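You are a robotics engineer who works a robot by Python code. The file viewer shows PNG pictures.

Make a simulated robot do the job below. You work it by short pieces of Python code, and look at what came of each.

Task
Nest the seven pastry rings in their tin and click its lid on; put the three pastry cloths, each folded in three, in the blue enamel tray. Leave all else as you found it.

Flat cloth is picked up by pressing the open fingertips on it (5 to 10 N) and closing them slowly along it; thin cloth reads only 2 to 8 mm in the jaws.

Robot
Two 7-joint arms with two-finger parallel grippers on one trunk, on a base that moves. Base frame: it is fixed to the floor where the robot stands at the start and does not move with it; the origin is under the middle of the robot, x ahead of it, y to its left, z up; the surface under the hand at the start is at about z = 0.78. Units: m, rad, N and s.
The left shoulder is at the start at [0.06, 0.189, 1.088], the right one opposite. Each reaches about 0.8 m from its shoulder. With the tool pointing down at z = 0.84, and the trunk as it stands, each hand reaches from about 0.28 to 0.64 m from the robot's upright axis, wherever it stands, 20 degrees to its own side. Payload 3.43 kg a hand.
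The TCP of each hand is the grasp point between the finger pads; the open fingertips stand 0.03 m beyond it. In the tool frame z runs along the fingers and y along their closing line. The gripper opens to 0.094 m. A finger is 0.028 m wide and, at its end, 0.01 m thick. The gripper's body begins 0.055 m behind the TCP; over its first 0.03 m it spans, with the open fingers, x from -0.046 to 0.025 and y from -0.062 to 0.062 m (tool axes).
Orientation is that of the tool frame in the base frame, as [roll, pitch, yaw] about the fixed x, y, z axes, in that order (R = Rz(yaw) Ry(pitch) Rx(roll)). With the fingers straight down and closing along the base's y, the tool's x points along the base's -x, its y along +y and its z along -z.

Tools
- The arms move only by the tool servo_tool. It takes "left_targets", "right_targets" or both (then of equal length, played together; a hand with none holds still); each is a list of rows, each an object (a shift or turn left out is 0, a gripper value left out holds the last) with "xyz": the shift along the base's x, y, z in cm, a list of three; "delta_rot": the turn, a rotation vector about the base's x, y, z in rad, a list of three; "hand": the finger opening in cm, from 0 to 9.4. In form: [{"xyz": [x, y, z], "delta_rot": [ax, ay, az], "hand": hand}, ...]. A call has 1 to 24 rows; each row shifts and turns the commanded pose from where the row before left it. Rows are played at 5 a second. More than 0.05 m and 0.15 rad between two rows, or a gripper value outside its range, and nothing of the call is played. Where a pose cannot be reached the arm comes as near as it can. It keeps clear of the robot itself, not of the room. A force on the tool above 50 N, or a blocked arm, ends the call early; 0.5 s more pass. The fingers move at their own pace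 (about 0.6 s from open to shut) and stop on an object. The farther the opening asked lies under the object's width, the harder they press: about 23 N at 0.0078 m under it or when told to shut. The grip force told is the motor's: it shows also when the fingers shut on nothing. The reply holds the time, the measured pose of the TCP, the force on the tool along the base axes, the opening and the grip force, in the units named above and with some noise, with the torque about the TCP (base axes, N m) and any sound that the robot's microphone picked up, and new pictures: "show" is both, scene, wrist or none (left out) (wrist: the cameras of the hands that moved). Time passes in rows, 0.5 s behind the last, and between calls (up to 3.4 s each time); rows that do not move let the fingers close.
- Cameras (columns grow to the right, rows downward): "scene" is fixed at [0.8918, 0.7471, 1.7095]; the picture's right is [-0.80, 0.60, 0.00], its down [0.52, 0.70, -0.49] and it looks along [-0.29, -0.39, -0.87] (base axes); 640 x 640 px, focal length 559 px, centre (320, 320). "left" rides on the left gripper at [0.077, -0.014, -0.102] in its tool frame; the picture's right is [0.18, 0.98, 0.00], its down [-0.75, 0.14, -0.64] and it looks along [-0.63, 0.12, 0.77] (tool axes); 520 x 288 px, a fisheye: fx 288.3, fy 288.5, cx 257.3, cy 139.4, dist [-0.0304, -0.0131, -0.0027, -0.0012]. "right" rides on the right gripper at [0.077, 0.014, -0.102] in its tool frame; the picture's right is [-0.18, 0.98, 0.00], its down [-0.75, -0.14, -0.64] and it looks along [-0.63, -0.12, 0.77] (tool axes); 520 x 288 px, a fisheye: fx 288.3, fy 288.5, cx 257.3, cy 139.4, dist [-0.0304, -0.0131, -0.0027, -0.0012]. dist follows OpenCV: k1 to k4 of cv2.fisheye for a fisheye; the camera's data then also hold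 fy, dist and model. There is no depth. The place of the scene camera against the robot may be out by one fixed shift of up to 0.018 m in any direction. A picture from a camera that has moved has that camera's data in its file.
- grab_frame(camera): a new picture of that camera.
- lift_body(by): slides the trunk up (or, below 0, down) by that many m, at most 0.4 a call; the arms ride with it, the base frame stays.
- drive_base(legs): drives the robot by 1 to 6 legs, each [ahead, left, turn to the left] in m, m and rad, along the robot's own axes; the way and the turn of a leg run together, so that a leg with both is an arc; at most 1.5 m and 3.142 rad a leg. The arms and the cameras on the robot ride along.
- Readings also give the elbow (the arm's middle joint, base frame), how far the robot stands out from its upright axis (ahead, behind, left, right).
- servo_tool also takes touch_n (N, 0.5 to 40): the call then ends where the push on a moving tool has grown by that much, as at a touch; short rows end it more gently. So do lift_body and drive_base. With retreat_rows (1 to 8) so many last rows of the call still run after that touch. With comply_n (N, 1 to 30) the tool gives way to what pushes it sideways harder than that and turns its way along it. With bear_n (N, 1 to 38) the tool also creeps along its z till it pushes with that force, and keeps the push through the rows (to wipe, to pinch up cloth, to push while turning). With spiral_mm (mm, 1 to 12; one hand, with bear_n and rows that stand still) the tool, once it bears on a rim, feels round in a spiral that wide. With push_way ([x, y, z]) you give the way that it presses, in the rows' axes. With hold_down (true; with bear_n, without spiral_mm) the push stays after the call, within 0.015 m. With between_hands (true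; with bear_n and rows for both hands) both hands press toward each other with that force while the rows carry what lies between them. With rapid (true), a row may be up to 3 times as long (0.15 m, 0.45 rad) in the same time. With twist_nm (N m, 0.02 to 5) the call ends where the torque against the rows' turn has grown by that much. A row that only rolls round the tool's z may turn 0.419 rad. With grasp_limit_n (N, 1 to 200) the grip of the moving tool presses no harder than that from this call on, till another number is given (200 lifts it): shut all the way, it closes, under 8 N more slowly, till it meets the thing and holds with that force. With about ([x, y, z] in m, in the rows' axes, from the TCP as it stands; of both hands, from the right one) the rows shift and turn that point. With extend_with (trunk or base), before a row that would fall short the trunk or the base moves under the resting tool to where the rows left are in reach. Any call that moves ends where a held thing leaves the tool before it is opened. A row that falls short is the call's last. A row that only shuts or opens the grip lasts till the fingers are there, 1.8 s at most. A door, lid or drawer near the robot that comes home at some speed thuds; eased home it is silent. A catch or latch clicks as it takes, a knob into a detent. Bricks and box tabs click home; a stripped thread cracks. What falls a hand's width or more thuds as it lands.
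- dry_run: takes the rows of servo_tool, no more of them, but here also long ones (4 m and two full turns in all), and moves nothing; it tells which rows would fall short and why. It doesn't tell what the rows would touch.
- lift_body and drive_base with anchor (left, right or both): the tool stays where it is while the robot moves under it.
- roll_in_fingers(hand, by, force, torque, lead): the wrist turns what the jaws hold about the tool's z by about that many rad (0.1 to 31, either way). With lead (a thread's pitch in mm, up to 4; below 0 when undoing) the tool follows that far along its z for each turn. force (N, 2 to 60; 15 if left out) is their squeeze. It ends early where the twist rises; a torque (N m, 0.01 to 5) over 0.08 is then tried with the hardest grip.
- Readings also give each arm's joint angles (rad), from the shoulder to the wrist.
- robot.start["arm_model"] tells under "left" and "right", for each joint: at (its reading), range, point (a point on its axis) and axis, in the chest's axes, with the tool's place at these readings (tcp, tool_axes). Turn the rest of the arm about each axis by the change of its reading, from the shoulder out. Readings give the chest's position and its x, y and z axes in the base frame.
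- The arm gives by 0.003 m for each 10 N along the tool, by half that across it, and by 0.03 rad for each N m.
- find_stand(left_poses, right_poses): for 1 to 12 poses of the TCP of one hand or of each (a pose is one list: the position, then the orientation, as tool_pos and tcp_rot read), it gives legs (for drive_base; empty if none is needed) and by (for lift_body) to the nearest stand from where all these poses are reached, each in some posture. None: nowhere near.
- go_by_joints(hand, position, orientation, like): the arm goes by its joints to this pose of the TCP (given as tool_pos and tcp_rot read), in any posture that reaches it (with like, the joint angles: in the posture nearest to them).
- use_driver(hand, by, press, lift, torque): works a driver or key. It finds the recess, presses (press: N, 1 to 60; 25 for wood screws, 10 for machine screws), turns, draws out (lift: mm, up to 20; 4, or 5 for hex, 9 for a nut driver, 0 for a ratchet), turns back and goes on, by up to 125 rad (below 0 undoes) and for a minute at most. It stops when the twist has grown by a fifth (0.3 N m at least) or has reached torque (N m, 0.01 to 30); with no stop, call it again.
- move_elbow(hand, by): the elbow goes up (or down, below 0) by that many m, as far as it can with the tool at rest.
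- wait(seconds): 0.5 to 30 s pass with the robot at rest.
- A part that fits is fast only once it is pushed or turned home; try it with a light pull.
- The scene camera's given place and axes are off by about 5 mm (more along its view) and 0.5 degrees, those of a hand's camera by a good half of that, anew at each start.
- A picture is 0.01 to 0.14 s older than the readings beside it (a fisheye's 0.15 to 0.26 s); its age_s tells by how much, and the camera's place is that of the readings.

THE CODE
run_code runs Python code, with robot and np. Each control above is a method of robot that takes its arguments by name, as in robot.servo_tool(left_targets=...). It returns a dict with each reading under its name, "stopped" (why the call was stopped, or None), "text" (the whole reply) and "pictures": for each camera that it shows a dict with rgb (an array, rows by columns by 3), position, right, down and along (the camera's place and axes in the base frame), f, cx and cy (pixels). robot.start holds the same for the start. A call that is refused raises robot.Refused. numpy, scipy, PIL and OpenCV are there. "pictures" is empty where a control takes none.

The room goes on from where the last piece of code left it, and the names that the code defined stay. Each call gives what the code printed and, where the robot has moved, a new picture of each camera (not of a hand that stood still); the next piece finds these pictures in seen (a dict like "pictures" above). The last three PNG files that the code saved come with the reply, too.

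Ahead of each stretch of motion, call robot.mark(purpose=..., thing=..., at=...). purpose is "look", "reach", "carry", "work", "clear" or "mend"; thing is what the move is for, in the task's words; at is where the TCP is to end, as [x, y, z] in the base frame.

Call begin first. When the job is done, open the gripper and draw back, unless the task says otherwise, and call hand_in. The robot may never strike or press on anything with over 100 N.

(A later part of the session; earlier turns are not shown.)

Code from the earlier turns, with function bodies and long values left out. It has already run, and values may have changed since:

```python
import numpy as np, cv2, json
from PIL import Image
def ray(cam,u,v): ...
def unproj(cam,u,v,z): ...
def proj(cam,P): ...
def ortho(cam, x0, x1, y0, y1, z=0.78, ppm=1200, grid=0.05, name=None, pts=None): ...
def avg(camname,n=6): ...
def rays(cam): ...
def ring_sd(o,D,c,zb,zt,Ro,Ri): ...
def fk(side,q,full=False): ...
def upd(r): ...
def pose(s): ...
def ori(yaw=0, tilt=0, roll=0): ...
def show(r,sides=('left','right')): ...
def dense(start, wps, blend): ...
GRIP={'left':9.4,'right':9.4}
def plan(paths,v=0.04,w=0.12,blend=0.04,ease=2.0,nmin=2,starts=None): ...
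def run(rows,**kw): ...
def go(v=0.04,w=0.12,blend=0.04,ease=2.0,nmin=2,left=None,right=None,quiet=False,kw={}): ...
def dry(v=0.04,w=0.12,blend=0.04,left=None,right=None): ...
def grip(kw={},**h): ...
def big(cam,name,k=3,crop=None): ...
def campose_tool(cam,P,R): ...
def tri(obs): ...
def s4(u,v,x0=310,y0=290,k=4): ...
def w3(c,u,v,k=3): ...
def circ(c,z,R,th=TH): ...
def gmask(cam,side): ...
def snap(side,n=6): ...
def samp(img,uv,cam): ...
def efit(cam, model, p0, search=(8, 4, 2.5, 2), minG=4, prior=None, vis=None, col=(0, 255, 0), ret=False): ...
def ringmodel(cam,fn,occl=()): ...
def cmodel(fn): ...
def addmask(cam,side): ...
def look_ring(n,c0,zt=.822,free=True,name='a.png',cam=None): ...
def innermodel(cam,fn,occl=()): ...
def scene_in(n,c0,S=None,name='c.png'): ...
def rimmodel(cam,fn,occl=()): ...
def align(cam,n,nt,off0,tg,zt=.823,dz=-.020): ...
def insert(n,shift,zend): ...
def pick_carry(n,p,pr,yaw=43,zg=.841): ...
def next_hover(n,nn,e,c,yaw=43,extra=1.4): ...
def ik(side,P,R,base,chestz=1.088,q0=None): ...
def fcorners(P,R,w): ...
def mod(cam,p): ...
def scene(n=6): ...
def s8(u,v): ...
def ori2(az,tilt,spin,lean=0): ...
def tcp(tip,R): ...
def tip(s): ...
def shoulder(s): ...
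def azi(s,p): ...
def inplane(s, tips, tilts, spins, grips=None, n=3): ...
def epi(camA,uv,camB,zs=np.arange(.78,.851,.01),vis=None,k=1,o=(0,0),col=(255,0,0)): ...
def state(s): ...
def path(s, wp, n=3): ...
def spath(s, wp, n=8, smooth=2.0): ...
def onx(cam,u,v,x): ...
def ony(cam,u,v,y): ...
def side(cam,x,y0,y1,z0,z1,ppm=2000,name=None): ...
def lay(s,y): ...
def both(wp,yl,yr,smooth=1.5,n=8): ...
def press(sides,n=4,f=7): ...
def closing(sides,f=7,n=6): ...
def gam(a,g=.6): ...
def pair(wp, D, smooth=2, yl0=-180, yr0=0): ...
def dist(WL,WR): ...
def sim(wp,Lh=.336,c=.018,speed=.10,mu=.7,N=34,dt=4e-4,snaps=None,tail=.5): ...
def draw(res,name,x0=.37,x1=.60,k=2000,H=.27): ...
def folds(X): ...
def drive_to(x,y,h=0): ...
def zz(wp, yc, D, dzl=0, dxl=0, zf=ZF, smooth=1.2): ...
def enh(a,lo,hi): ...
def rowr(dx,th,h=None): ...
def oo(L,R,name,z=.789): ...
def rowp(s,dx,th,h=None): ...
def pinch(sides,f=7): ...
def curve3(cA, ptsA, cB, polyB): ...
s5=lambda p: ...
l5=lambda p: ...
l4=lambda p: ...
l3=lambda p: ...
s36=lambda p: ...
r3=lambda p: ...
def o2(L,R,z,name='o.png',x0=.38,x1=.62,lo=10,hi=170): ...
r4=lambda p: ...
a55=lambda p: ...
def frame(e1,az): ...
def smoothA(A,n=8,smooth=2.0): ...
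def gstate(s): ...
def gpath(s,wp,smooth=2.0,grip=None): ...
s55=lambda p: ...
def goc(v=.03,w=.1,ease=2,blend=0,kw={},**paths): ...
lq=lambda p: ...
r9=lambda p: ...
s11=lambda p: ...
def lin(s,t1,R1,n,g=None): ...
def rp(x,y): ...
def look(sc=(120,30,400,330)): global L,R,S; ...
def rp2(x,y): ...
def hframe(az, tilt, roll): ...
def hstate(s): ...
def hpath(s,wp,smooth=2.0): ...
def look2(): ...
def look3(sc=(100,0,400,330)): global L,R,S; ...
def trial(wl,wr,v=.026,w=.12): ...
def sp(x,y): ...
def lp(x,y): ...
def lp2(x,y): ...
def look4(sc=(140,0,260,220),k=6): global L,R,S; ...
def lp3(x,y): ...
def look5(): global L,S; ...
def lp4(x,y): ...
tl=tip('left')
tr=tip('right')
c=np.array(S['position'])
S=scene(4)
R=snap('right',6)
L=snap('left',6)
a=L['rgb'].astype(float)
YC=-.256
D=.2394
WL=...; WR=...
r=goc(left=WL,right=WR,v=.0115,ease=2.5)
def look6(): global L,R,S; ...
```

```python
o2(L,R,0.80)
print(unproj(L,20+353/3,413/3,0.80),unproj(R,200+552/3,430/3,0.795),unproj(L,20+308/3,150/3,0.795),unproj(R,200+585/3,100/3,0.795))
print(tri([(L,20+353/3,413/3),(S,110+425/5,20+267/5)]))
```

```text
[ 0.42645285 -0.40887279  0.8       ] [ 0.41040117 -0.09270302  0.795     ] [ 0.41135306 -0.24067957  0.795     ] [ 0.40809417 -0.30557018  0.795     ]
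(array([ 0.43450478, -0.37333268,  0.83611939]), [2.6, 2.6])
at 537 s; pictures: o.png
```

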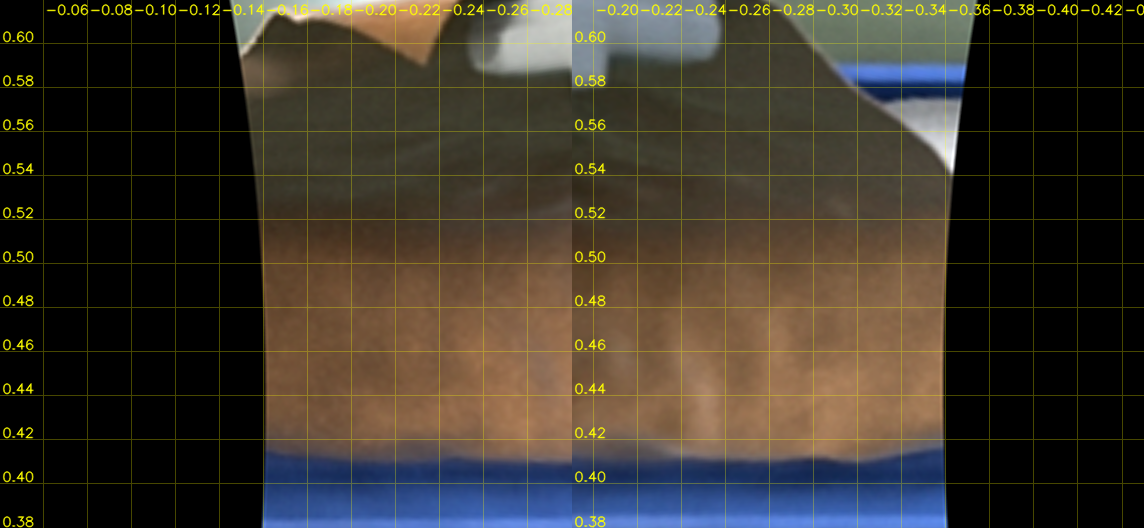

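```python
WL,WR=zz([(0.537,0.231,7),(0.474,0.178,5),(0.413,0.121,3)],YC,D,zf=.804,dzl=0)
robot.mark(purpose='work',thing='brown pastry cloth, folded in three into the tray',at=[0.412,-0.376,0.955])
r=goc(left=WL,right=WR,v=.013,ease=2)
if r: look6(); o2(L,R,0.81)
```

```text
rows 17
t 540.3 stopped: None base [0.0782, -0.2455, -0.019] chest z 1.2123
  left [0.4105, -0.1362, 0.9545] yaw/tilt/roll [-90.1   0.7   3.2] F [0.5, -0.4, 0.3] w 0.0019 g 22.6
  right [0.4112, -0.3766, 0.9547] yaw/tilt/roll [89.9  0.6 -2.6] F [-0.1, 0.1, 0.4] w 0.0019 g 22.8
  * left joints allow a turn about the tool's z of [4.538, -4.189]
  * right joints allow a turn about the tool's z of [6.283, -1.571]
at 541 s; pictures: scene, right, left, r.png, l.png, o.png
```

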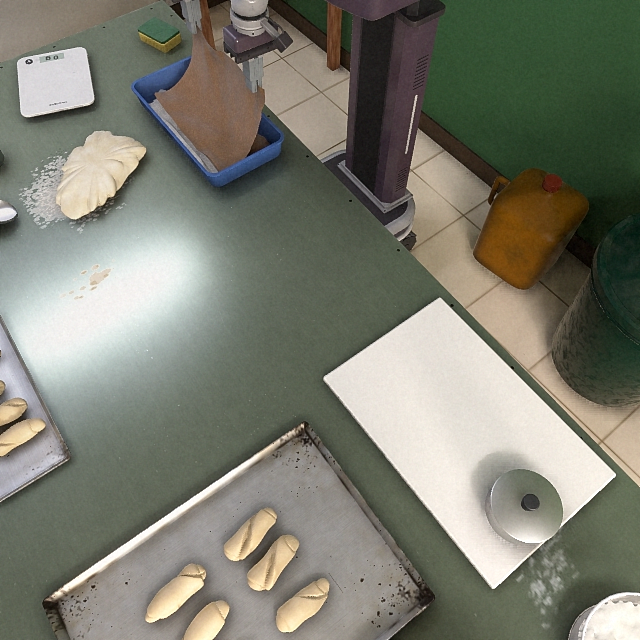

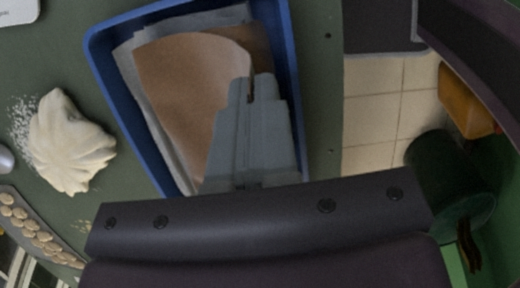

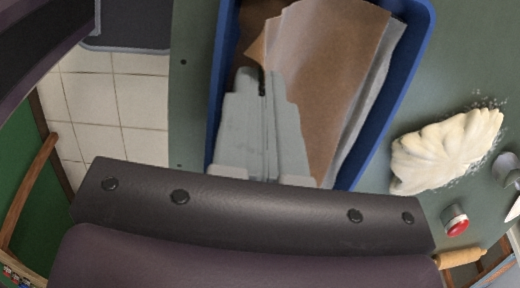

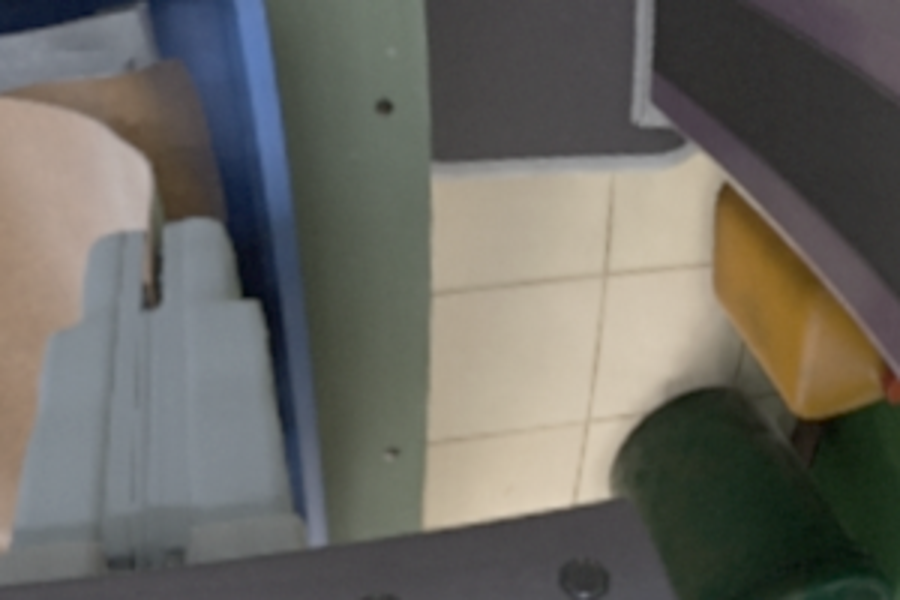

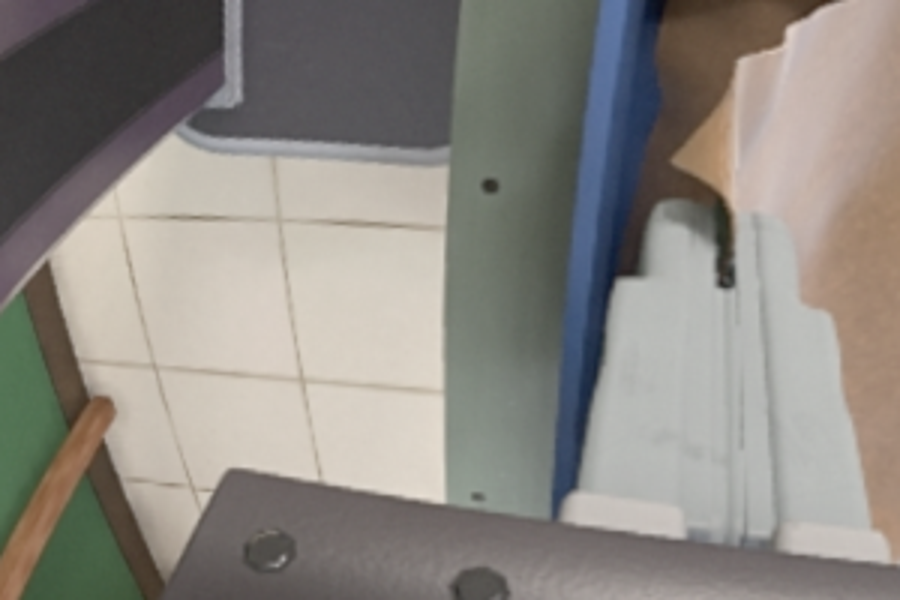

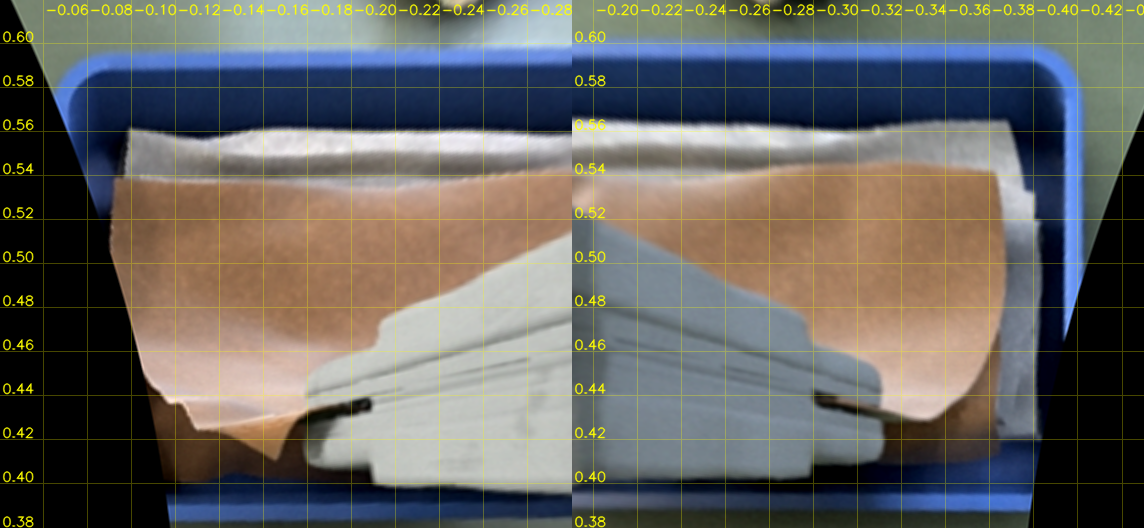

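```python
WL,WR=zz([(0.410,0.100,0,0),(0.454,0.069,-9,.5),(0.500,0.031,-23,1)],YC,D,zf=.804,dzl=0,dxl=0,smooth=2)
robot.mark(purpose='work',thing='brown pastry cloth, folded in three into the tray',at=[0.512,-0.376,0.863])
r=goc(left=WL,right=WR,v=.011,w=.06,ease=2)
def look7():
    global S,R,L
    S=scene(2); S=scene(8); R=snap('right',6); L=snap('left',6)
    a=S['rgb'][20:200,110:300].astype(float); big(np.clip((a/255)**0.85*255*1.2,0,255).astype(np.uint8),'s.png',5)
    for c_,n_ in ((R,'r.png'),(L,'l.png')):
        a=c_['rgb'][0:200].astype(float); big(np.clip((a/255)**0.7*255*1.15,0,255).astype(np.uint8),n_,2.5)
if r: look7()
```

```text
rows 15
t 544.1 stopped: None base [0.0782, -0.2455, -0.019] chest z 1.2123
  left [0.5111, -0.1386, 0.8625] yaw/tilt/roll [-91.2  -4.4 -22.8] F [0.2, -0.9, 0.2] w 0.0019 g 23.4
  right [0.5115, -0.3737, 0.8625] yaw/tilt/roll [90.8 -3.6 22.3] F [-0.3, 0.4, 0.7] w 0.0019 g 23.3
  * left joints allow a turn about the tool's z of [1.571, -4.363]
  * right joints allow a turn about the tool's z of [4.363, -1.571]
at 544 s; pictures: scene, right, left, s.png, r.png, l.png
```

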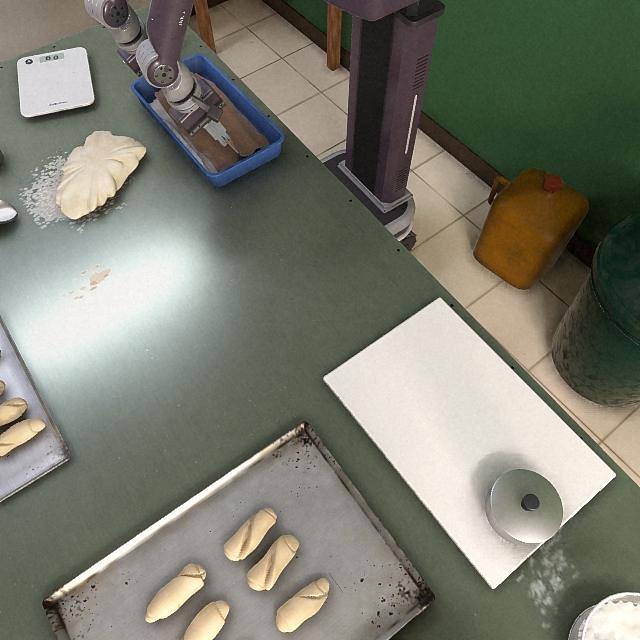

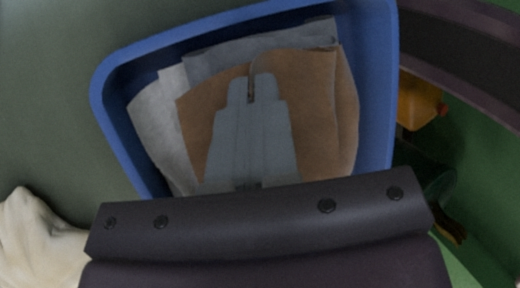

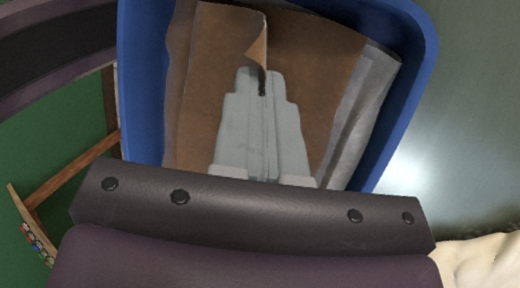

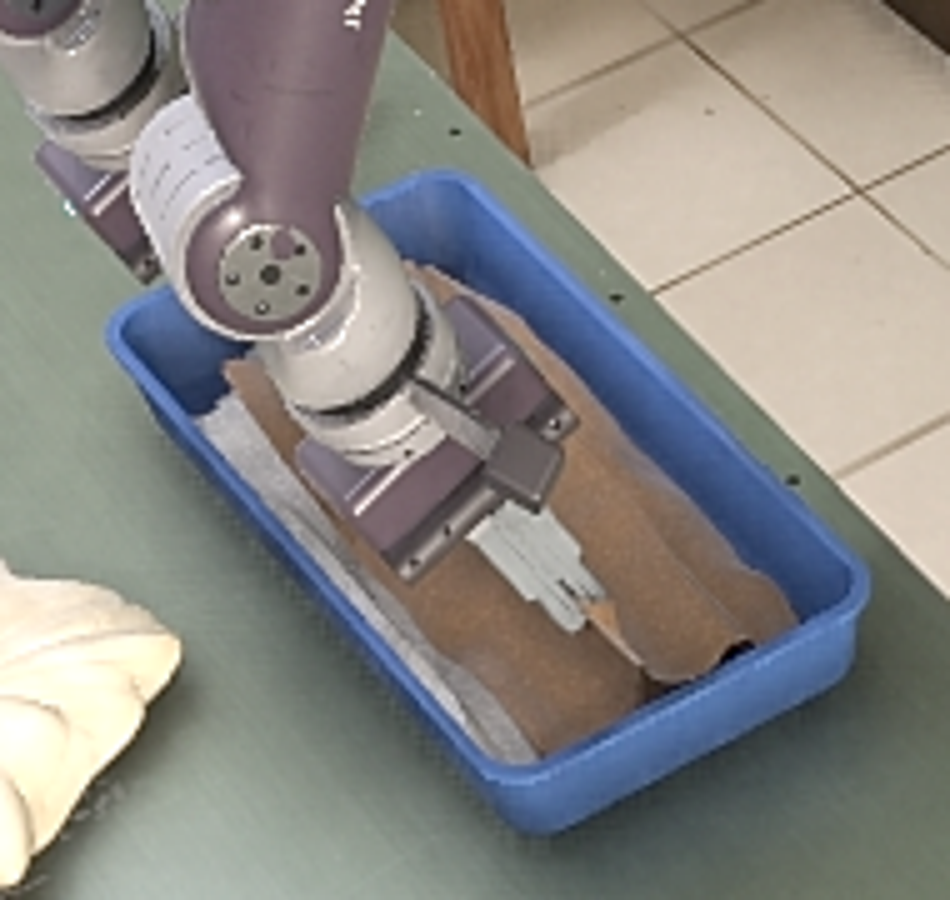

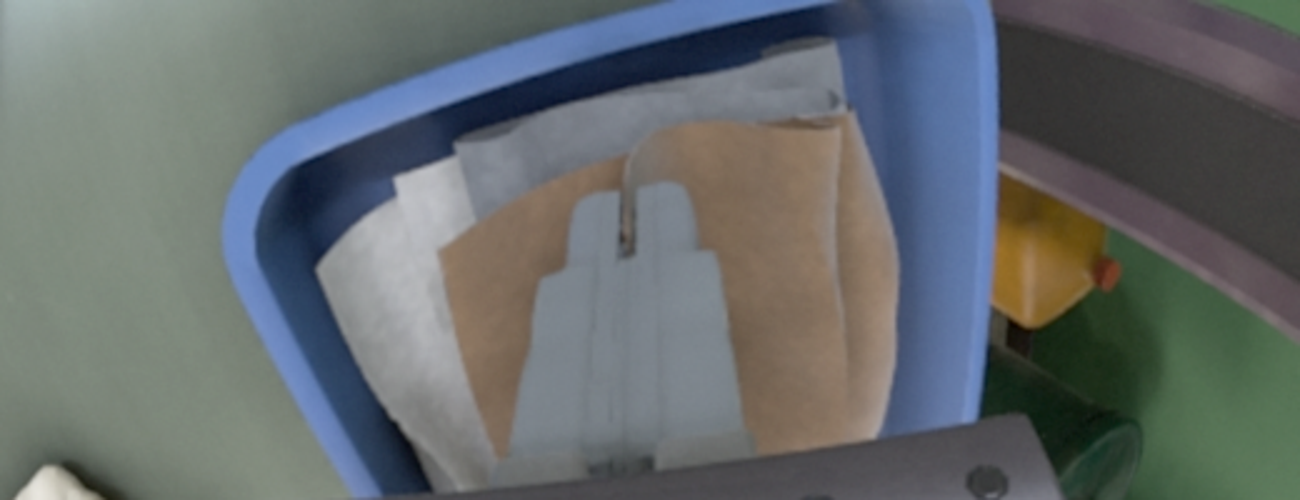

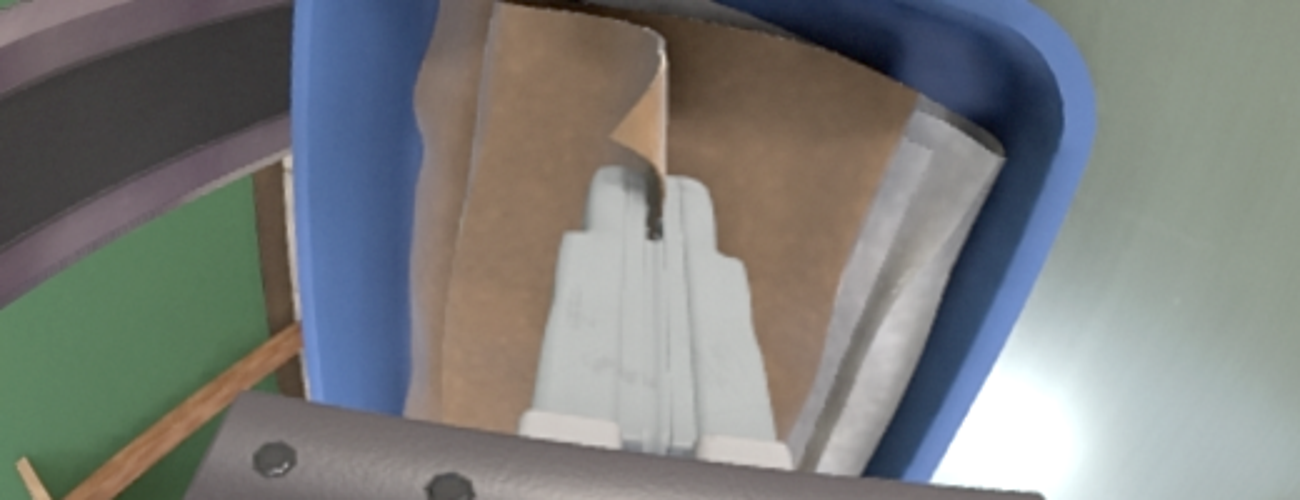

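```python
o2(L,R,0.815)
for nm,c_,q in [('L fold2 end',L,(497/2.5,3/2.5)),('L fold2 mid',L,(445/2.5,330/2.5)),('L hem',L,(415/2.5,300/2.5)),('L fold1',L,(920/2.5,95/2.5)),('R fold2 end',R,(840/2.5,127/2.5)),('R fold2 mid',R,(845/2.5,380/2.5)),('R hem',R,(897/2.5,300/2.5)),('R fold1',R,(440/2.5,252/2.5))]:
    print(nm,[unproj(c_,*q,z)[:2].round(3) for z in (.80,.815,.825)])
print(tri([(L,497/2.5,3/2.5),(S,110+745/5,20+640/5)]),tri([(L,920/2.5,95/2.5),(S,110+540/5,20+755/5)]),tri([(R,440/2.5,252/2.5),(S,110+222/5,20+368/5)]))
```

```text
L fold2 end [array([ 0.436, -0.101]), array([ 0.445, -0.099]), array([ 0.452, -0.097])]
L fold2 mid [array([ 0.429, -0.212]), array([ 0.439, -0.199]), array([ 0.445, -0.191])]
L hem [array([ 0.416, -0.205]), array([ 0.427, -0.193]), array([ 0.434, -0.185])]
L fold1 [array([ 0.546, -0.095]), array([ 0.546, -0.093]), array([ 0.545, -0.091])]
R fold2 end [array([ 0.424, -0.37 ]), array([ 0.435, -0.377]), array([ 0.441, -0.381])]
R fold2 mid [array([ 0.428, -0.277]), array([ 0.438, -0.292]), array([ 0.444, -0.302])]
R hem [array([ 0.405, -0.301]), array([ 0.417, -0.314]), array([ 0.424, -0.323])]
R fold1 [array([ 0.542, -0.373]), array([ 0.541, -0.379]), array([ 0.541, -0.384])]
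(array([ 0.43887899, -0.10030687,  0.80840409]), [2.2, 2.2]) (array([ 0.54646707, -0.09323459,  0.81306245]), [0.7, 0.7]) (array([ 0.53976874, -0.38267828,  0.8232535 ]), [1.2, 1.2])
at 544 s; pictures: o.png
```

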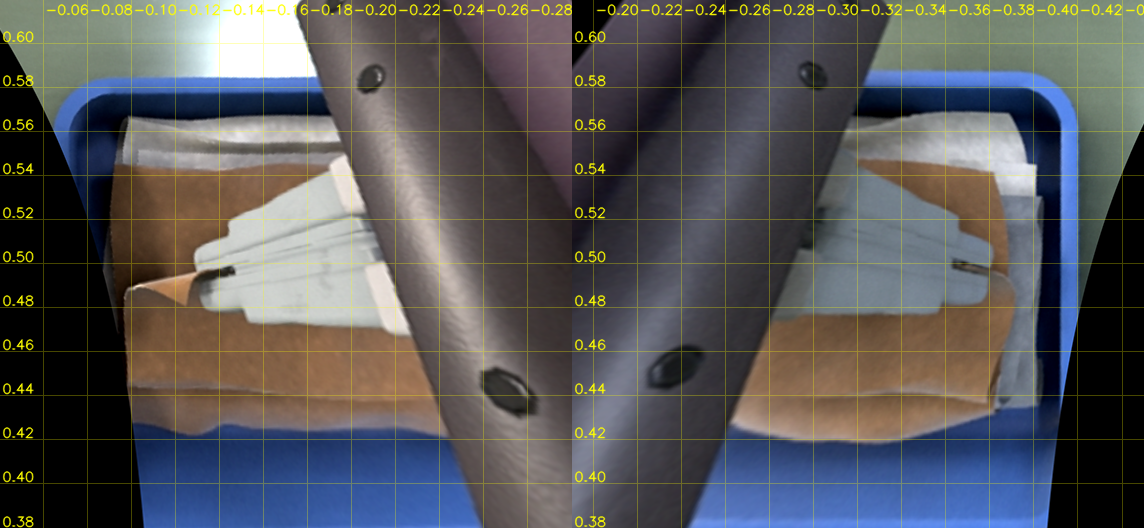

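```python
tl=tip('left'); tr=tip('right')
robot.mark(purpose='clear',thing='brown pastry cloth',at=[0.53,-0.376,1.03])
GRIP['left']=GRIP['right']=2.2
WL=spath('left',[(tl+[.020,0,.006],-19,-90,2.2),(tl+[.033,0,.045],-12,-90,2.6)],smooth=1.5)
WR=spath('right',[(tr+[.020,0,.006],-19,90,2.2),(tr+[.033,0,.045],-12,90,2.6)],smooth=1.5)
rows,g=plan({'left':WL,'right':WR},.014,.06,0,2)
rows={s:[{'hand':2.2},{'hand':2.2}]+x for s,x in rows.items()}
t=robot.dry_run(left_targets=rows['left'],right_targets=rows['right'])['text']; print(t)
if 'every row' in t:
    r=run(rows); show(r,('left','right')); look7()
```

```text
every row is in reach
t 546.7 stopped: None base [0.0782, -0.2455, -0.019] chest z 1.2123
  left [0.5391, -0.1378, 0.9093] yaw/tilt/roll [-90.1  -2.5 -12. ] F [0.1, -0.7, 0.1] w 0.0248 g 0.0
  right [0.5395, -0.374, 0.9091] yaw/tilt/roll [90.2 -2.  12.3] F [-0.5, -0.1, 0.2] w 0.0248 g 0.1
  * left joints allow a turn about the tool's z of [1.571, -4.363]
  * right joints allow a turn about the tool's z of [4.363, -1.571]
at 547 s; pictures: scene, right, left, s.png, r.png, l.png
```

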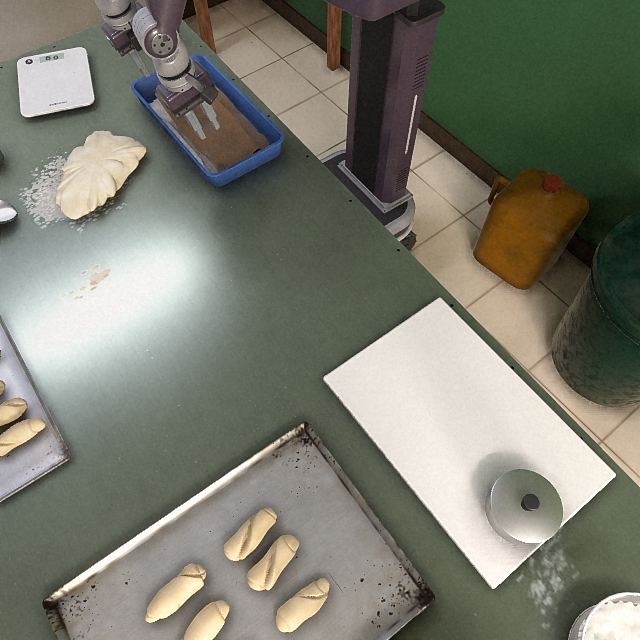

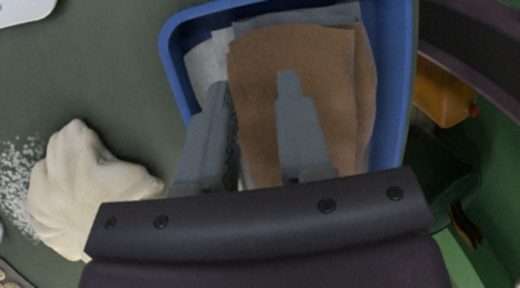

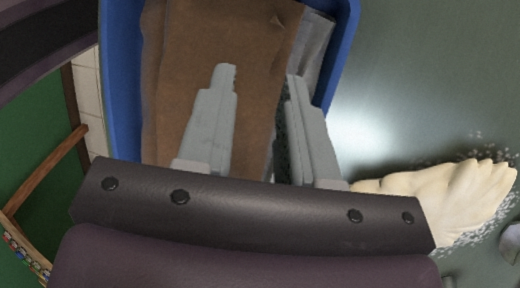

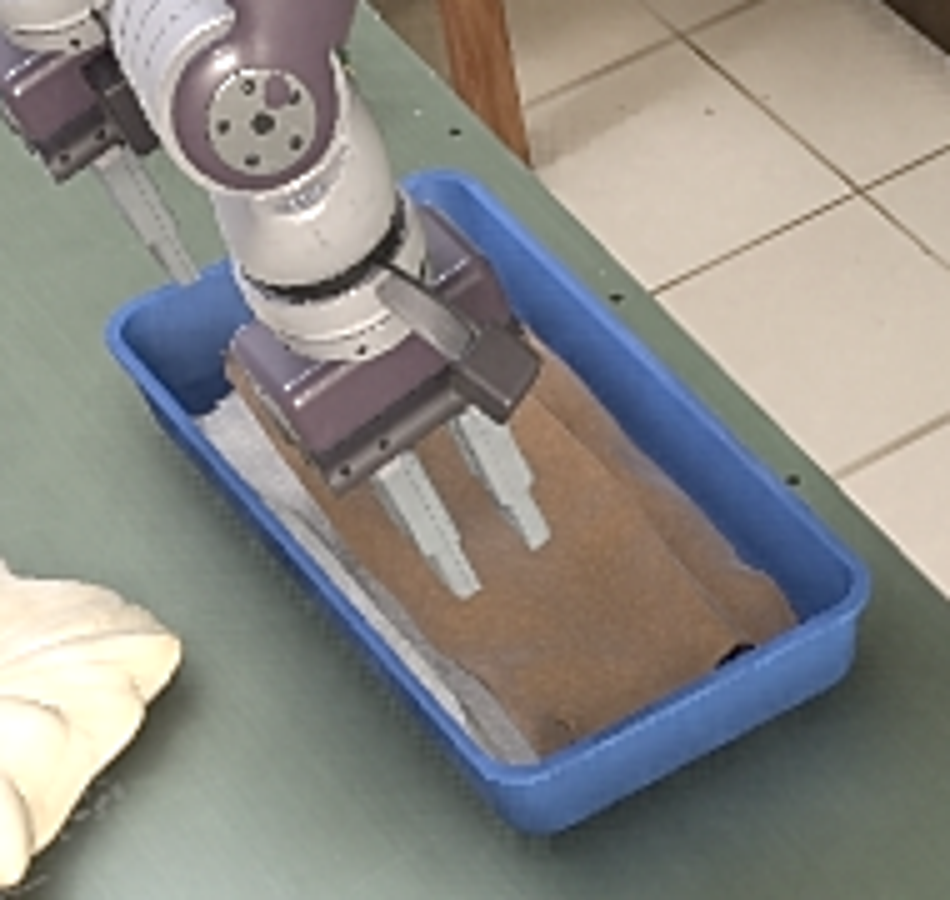

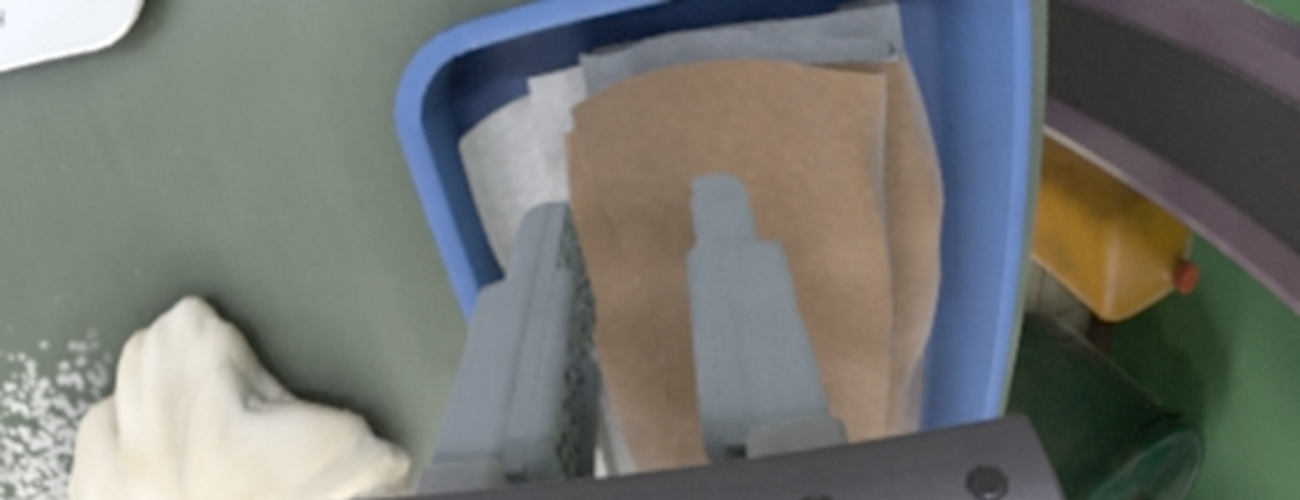

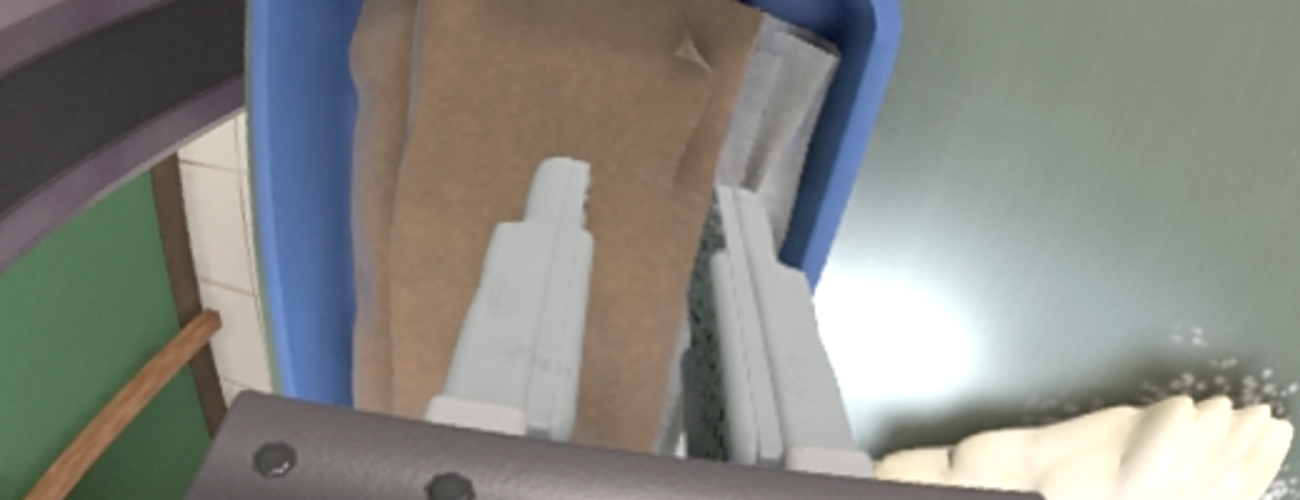

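```python
WL=spath('left',[([0.515,-0.128,0.96],-2,-90,4.5),([0.44,-0.11,1.04],8,-90,7)],smooth=2)
WR=spath('right',[([0.515,-0.380,0.96],-2,90,4.5),([0.44,-0.39,1.04],8,90,7)],smooth=2)
robot.mark(purpose='clear',thing='brown pastry cloth',at=[float(x) for x in WR[-1][0]])
r=goc(left=WL,right=WR,v=.028,w=.08,ease=2.5)
if r:
    S=scene(2); S=scene(10); R=snap('right',8); L=snap('left',8)
    a=S['rgb'][40:200,115:300].astype(float); big(np.clip((a/255)**0.85*255*1.2,0,255).astype(np.uint8),'s.png',6)
    o2(L,R,0.812)
    big(S,'t.png',5,(440,420,620,600))
```

```text
rows 10
t 549.2 stopped: None base [0.0782, -0.2455, -0.019] chest z 1.2124
  left [0.4357, -0.1096, 1.0699] yaw/tilt/roll [-89.9   1.4   8.3] F [0.5, -0.4, 0.4] w 0.0688 g 0.0
  right [0.4363, -0.3904, 1.0699] yaw/tilt/roll [89.9  1.2 -8. ] F [0.0, 0.4, 0.2] w 0.0688 g 0.0
  * left joints allow a turn about the tool's z of [1.571, -4.363]
  * right joints allow a turn about the tool's z of [4.363, -1.571]
at 549 s; pictures: scene, right, left, s.png, o.png, t.png
```

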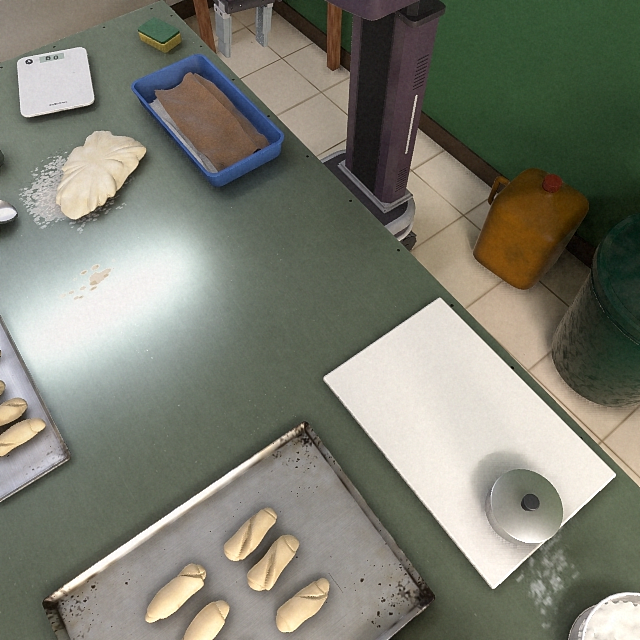

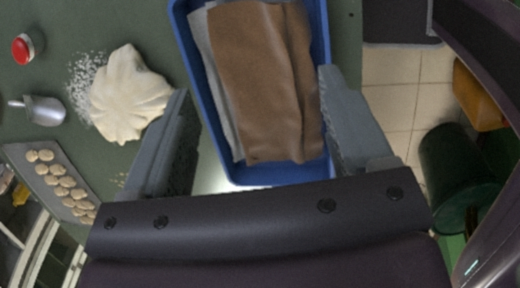

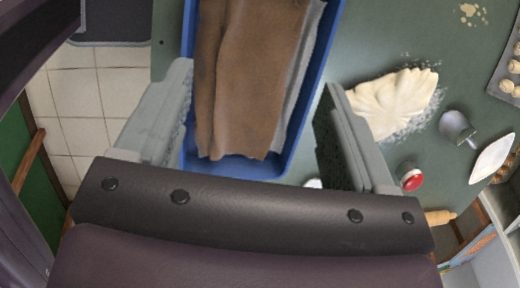

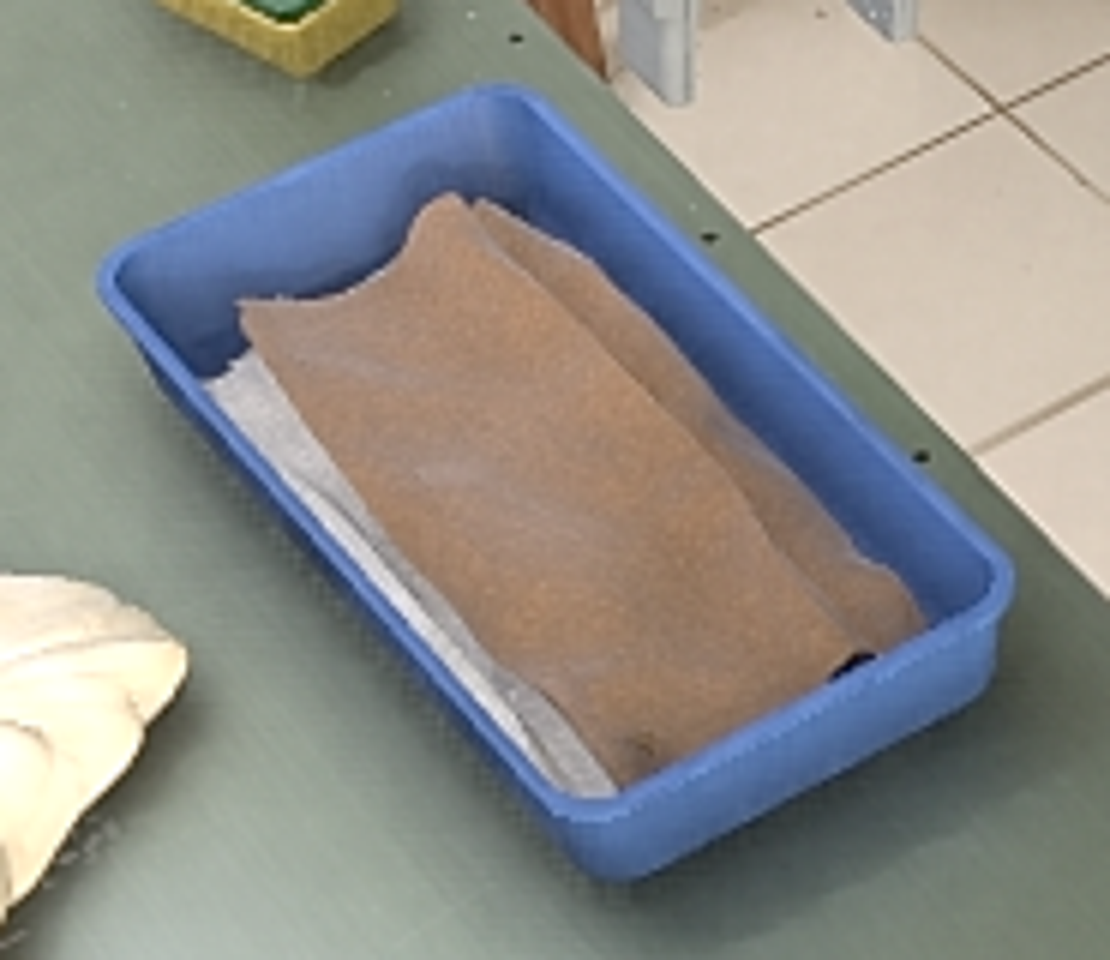

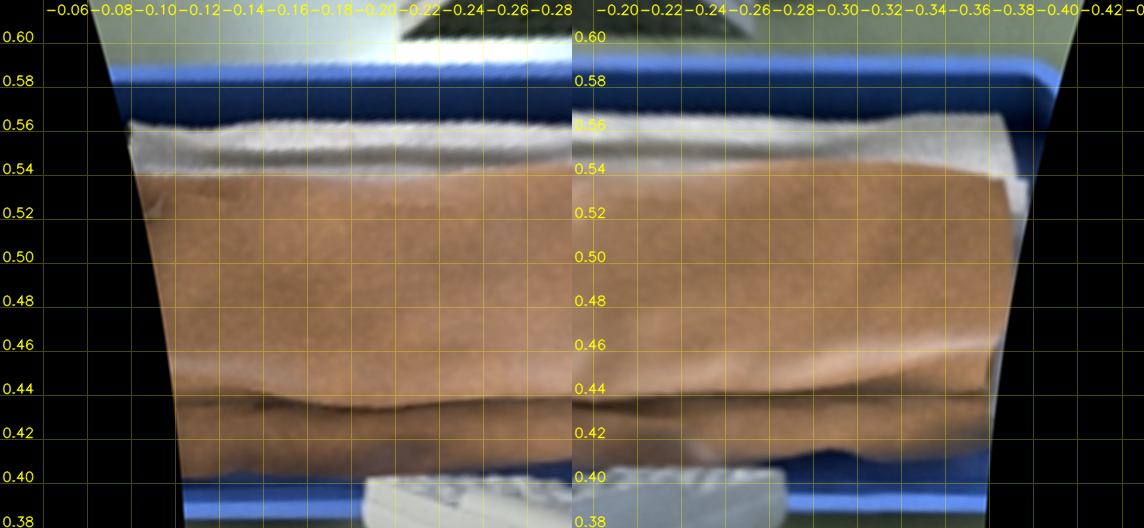

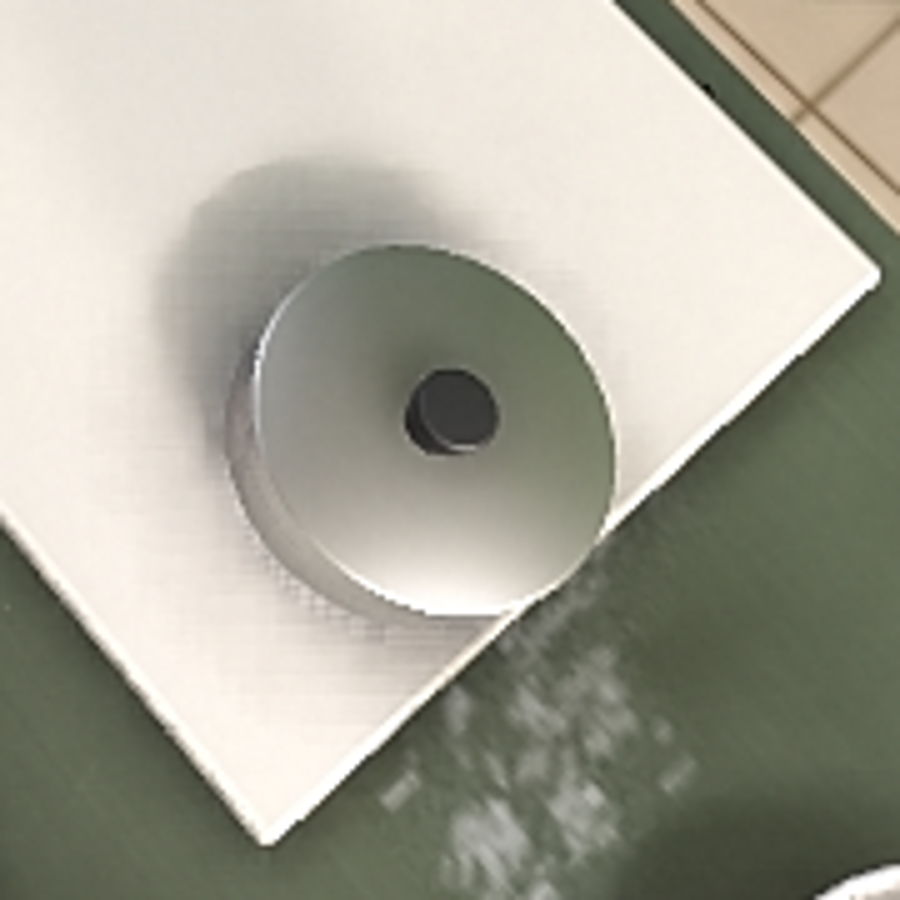

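```python
a0=robot.start['pictures']['scene']['rgb']
Image.fromarray(np.hstack([a0,S['rgb']])).resize((1920,960),Image.BICUBIC).save('cmp.png')
a=L['rgb'][0:200,160:360].astype(float); l_=np.clip((a/255)**0.7*255*1.2,0,255).astype(np.uint8)
a=R['rgb'][0:200,150:350].astype(float); r_=np.clip((a/255)**0.7*255*1.2,0,255).astype(np.uint8)
big(np.hstack([l_,r_]),'ends.png',4)
```

```text
at 549 s; pictures: cmp.png, ends.png
```

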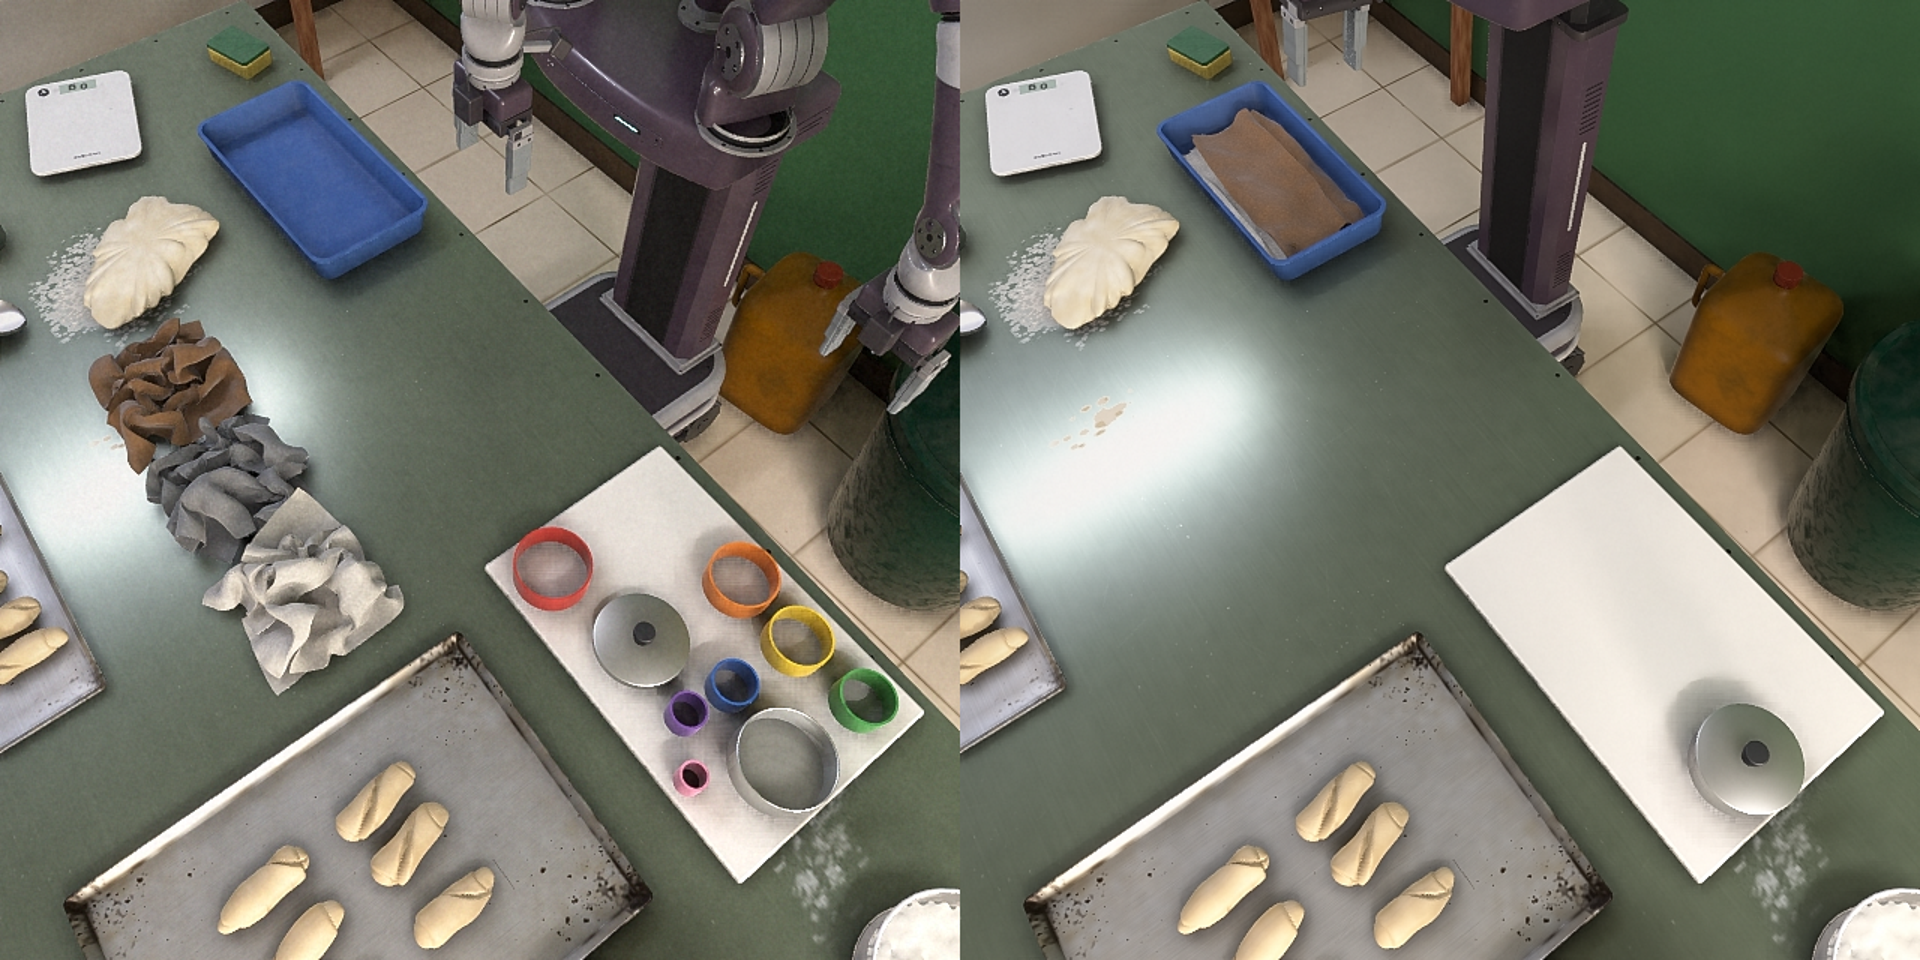

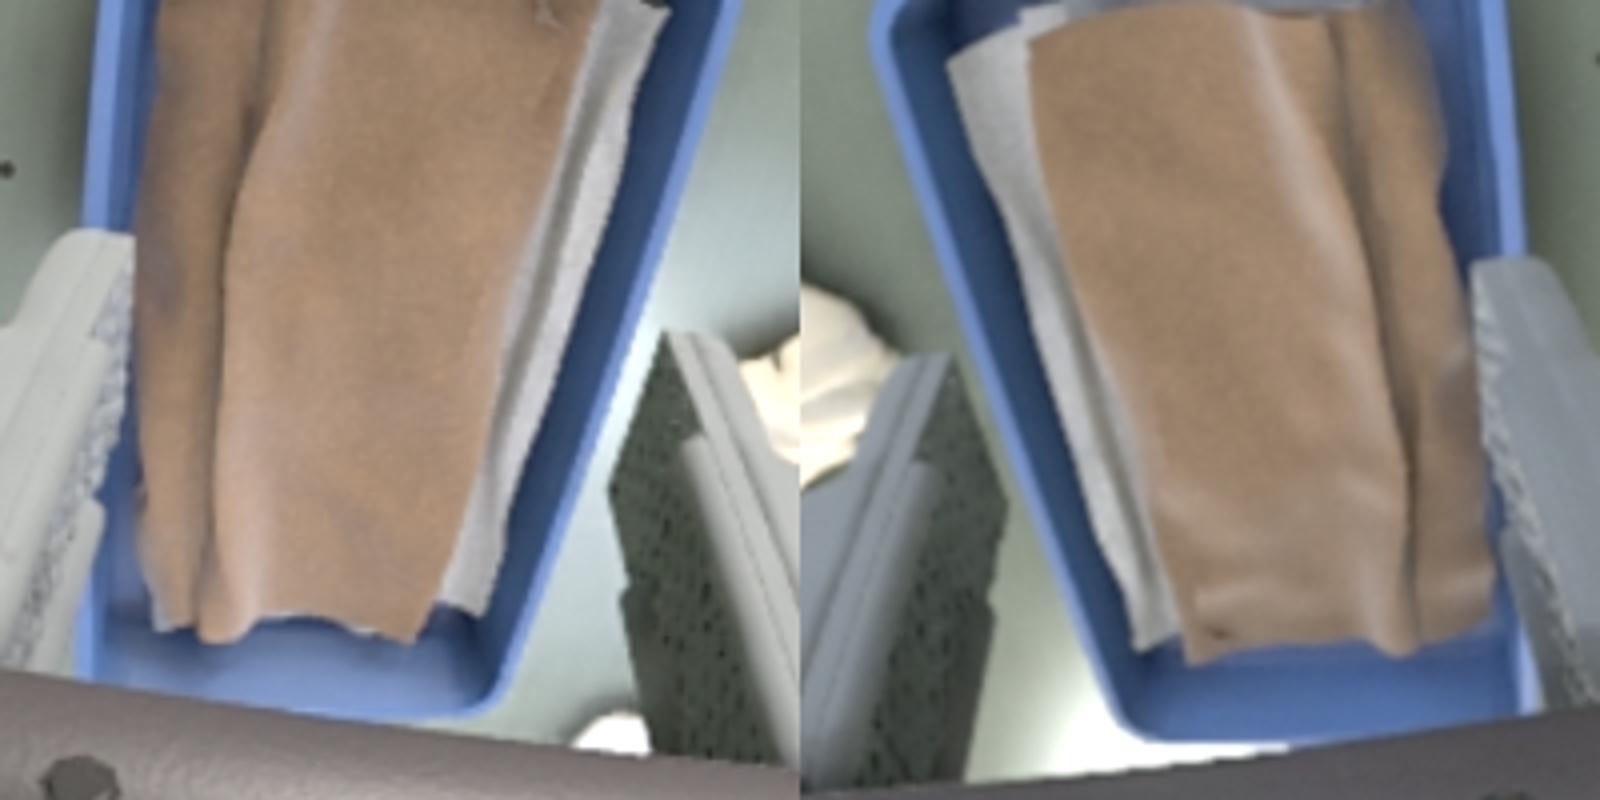

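Request:
hand_in()

```text
Handed in.
```

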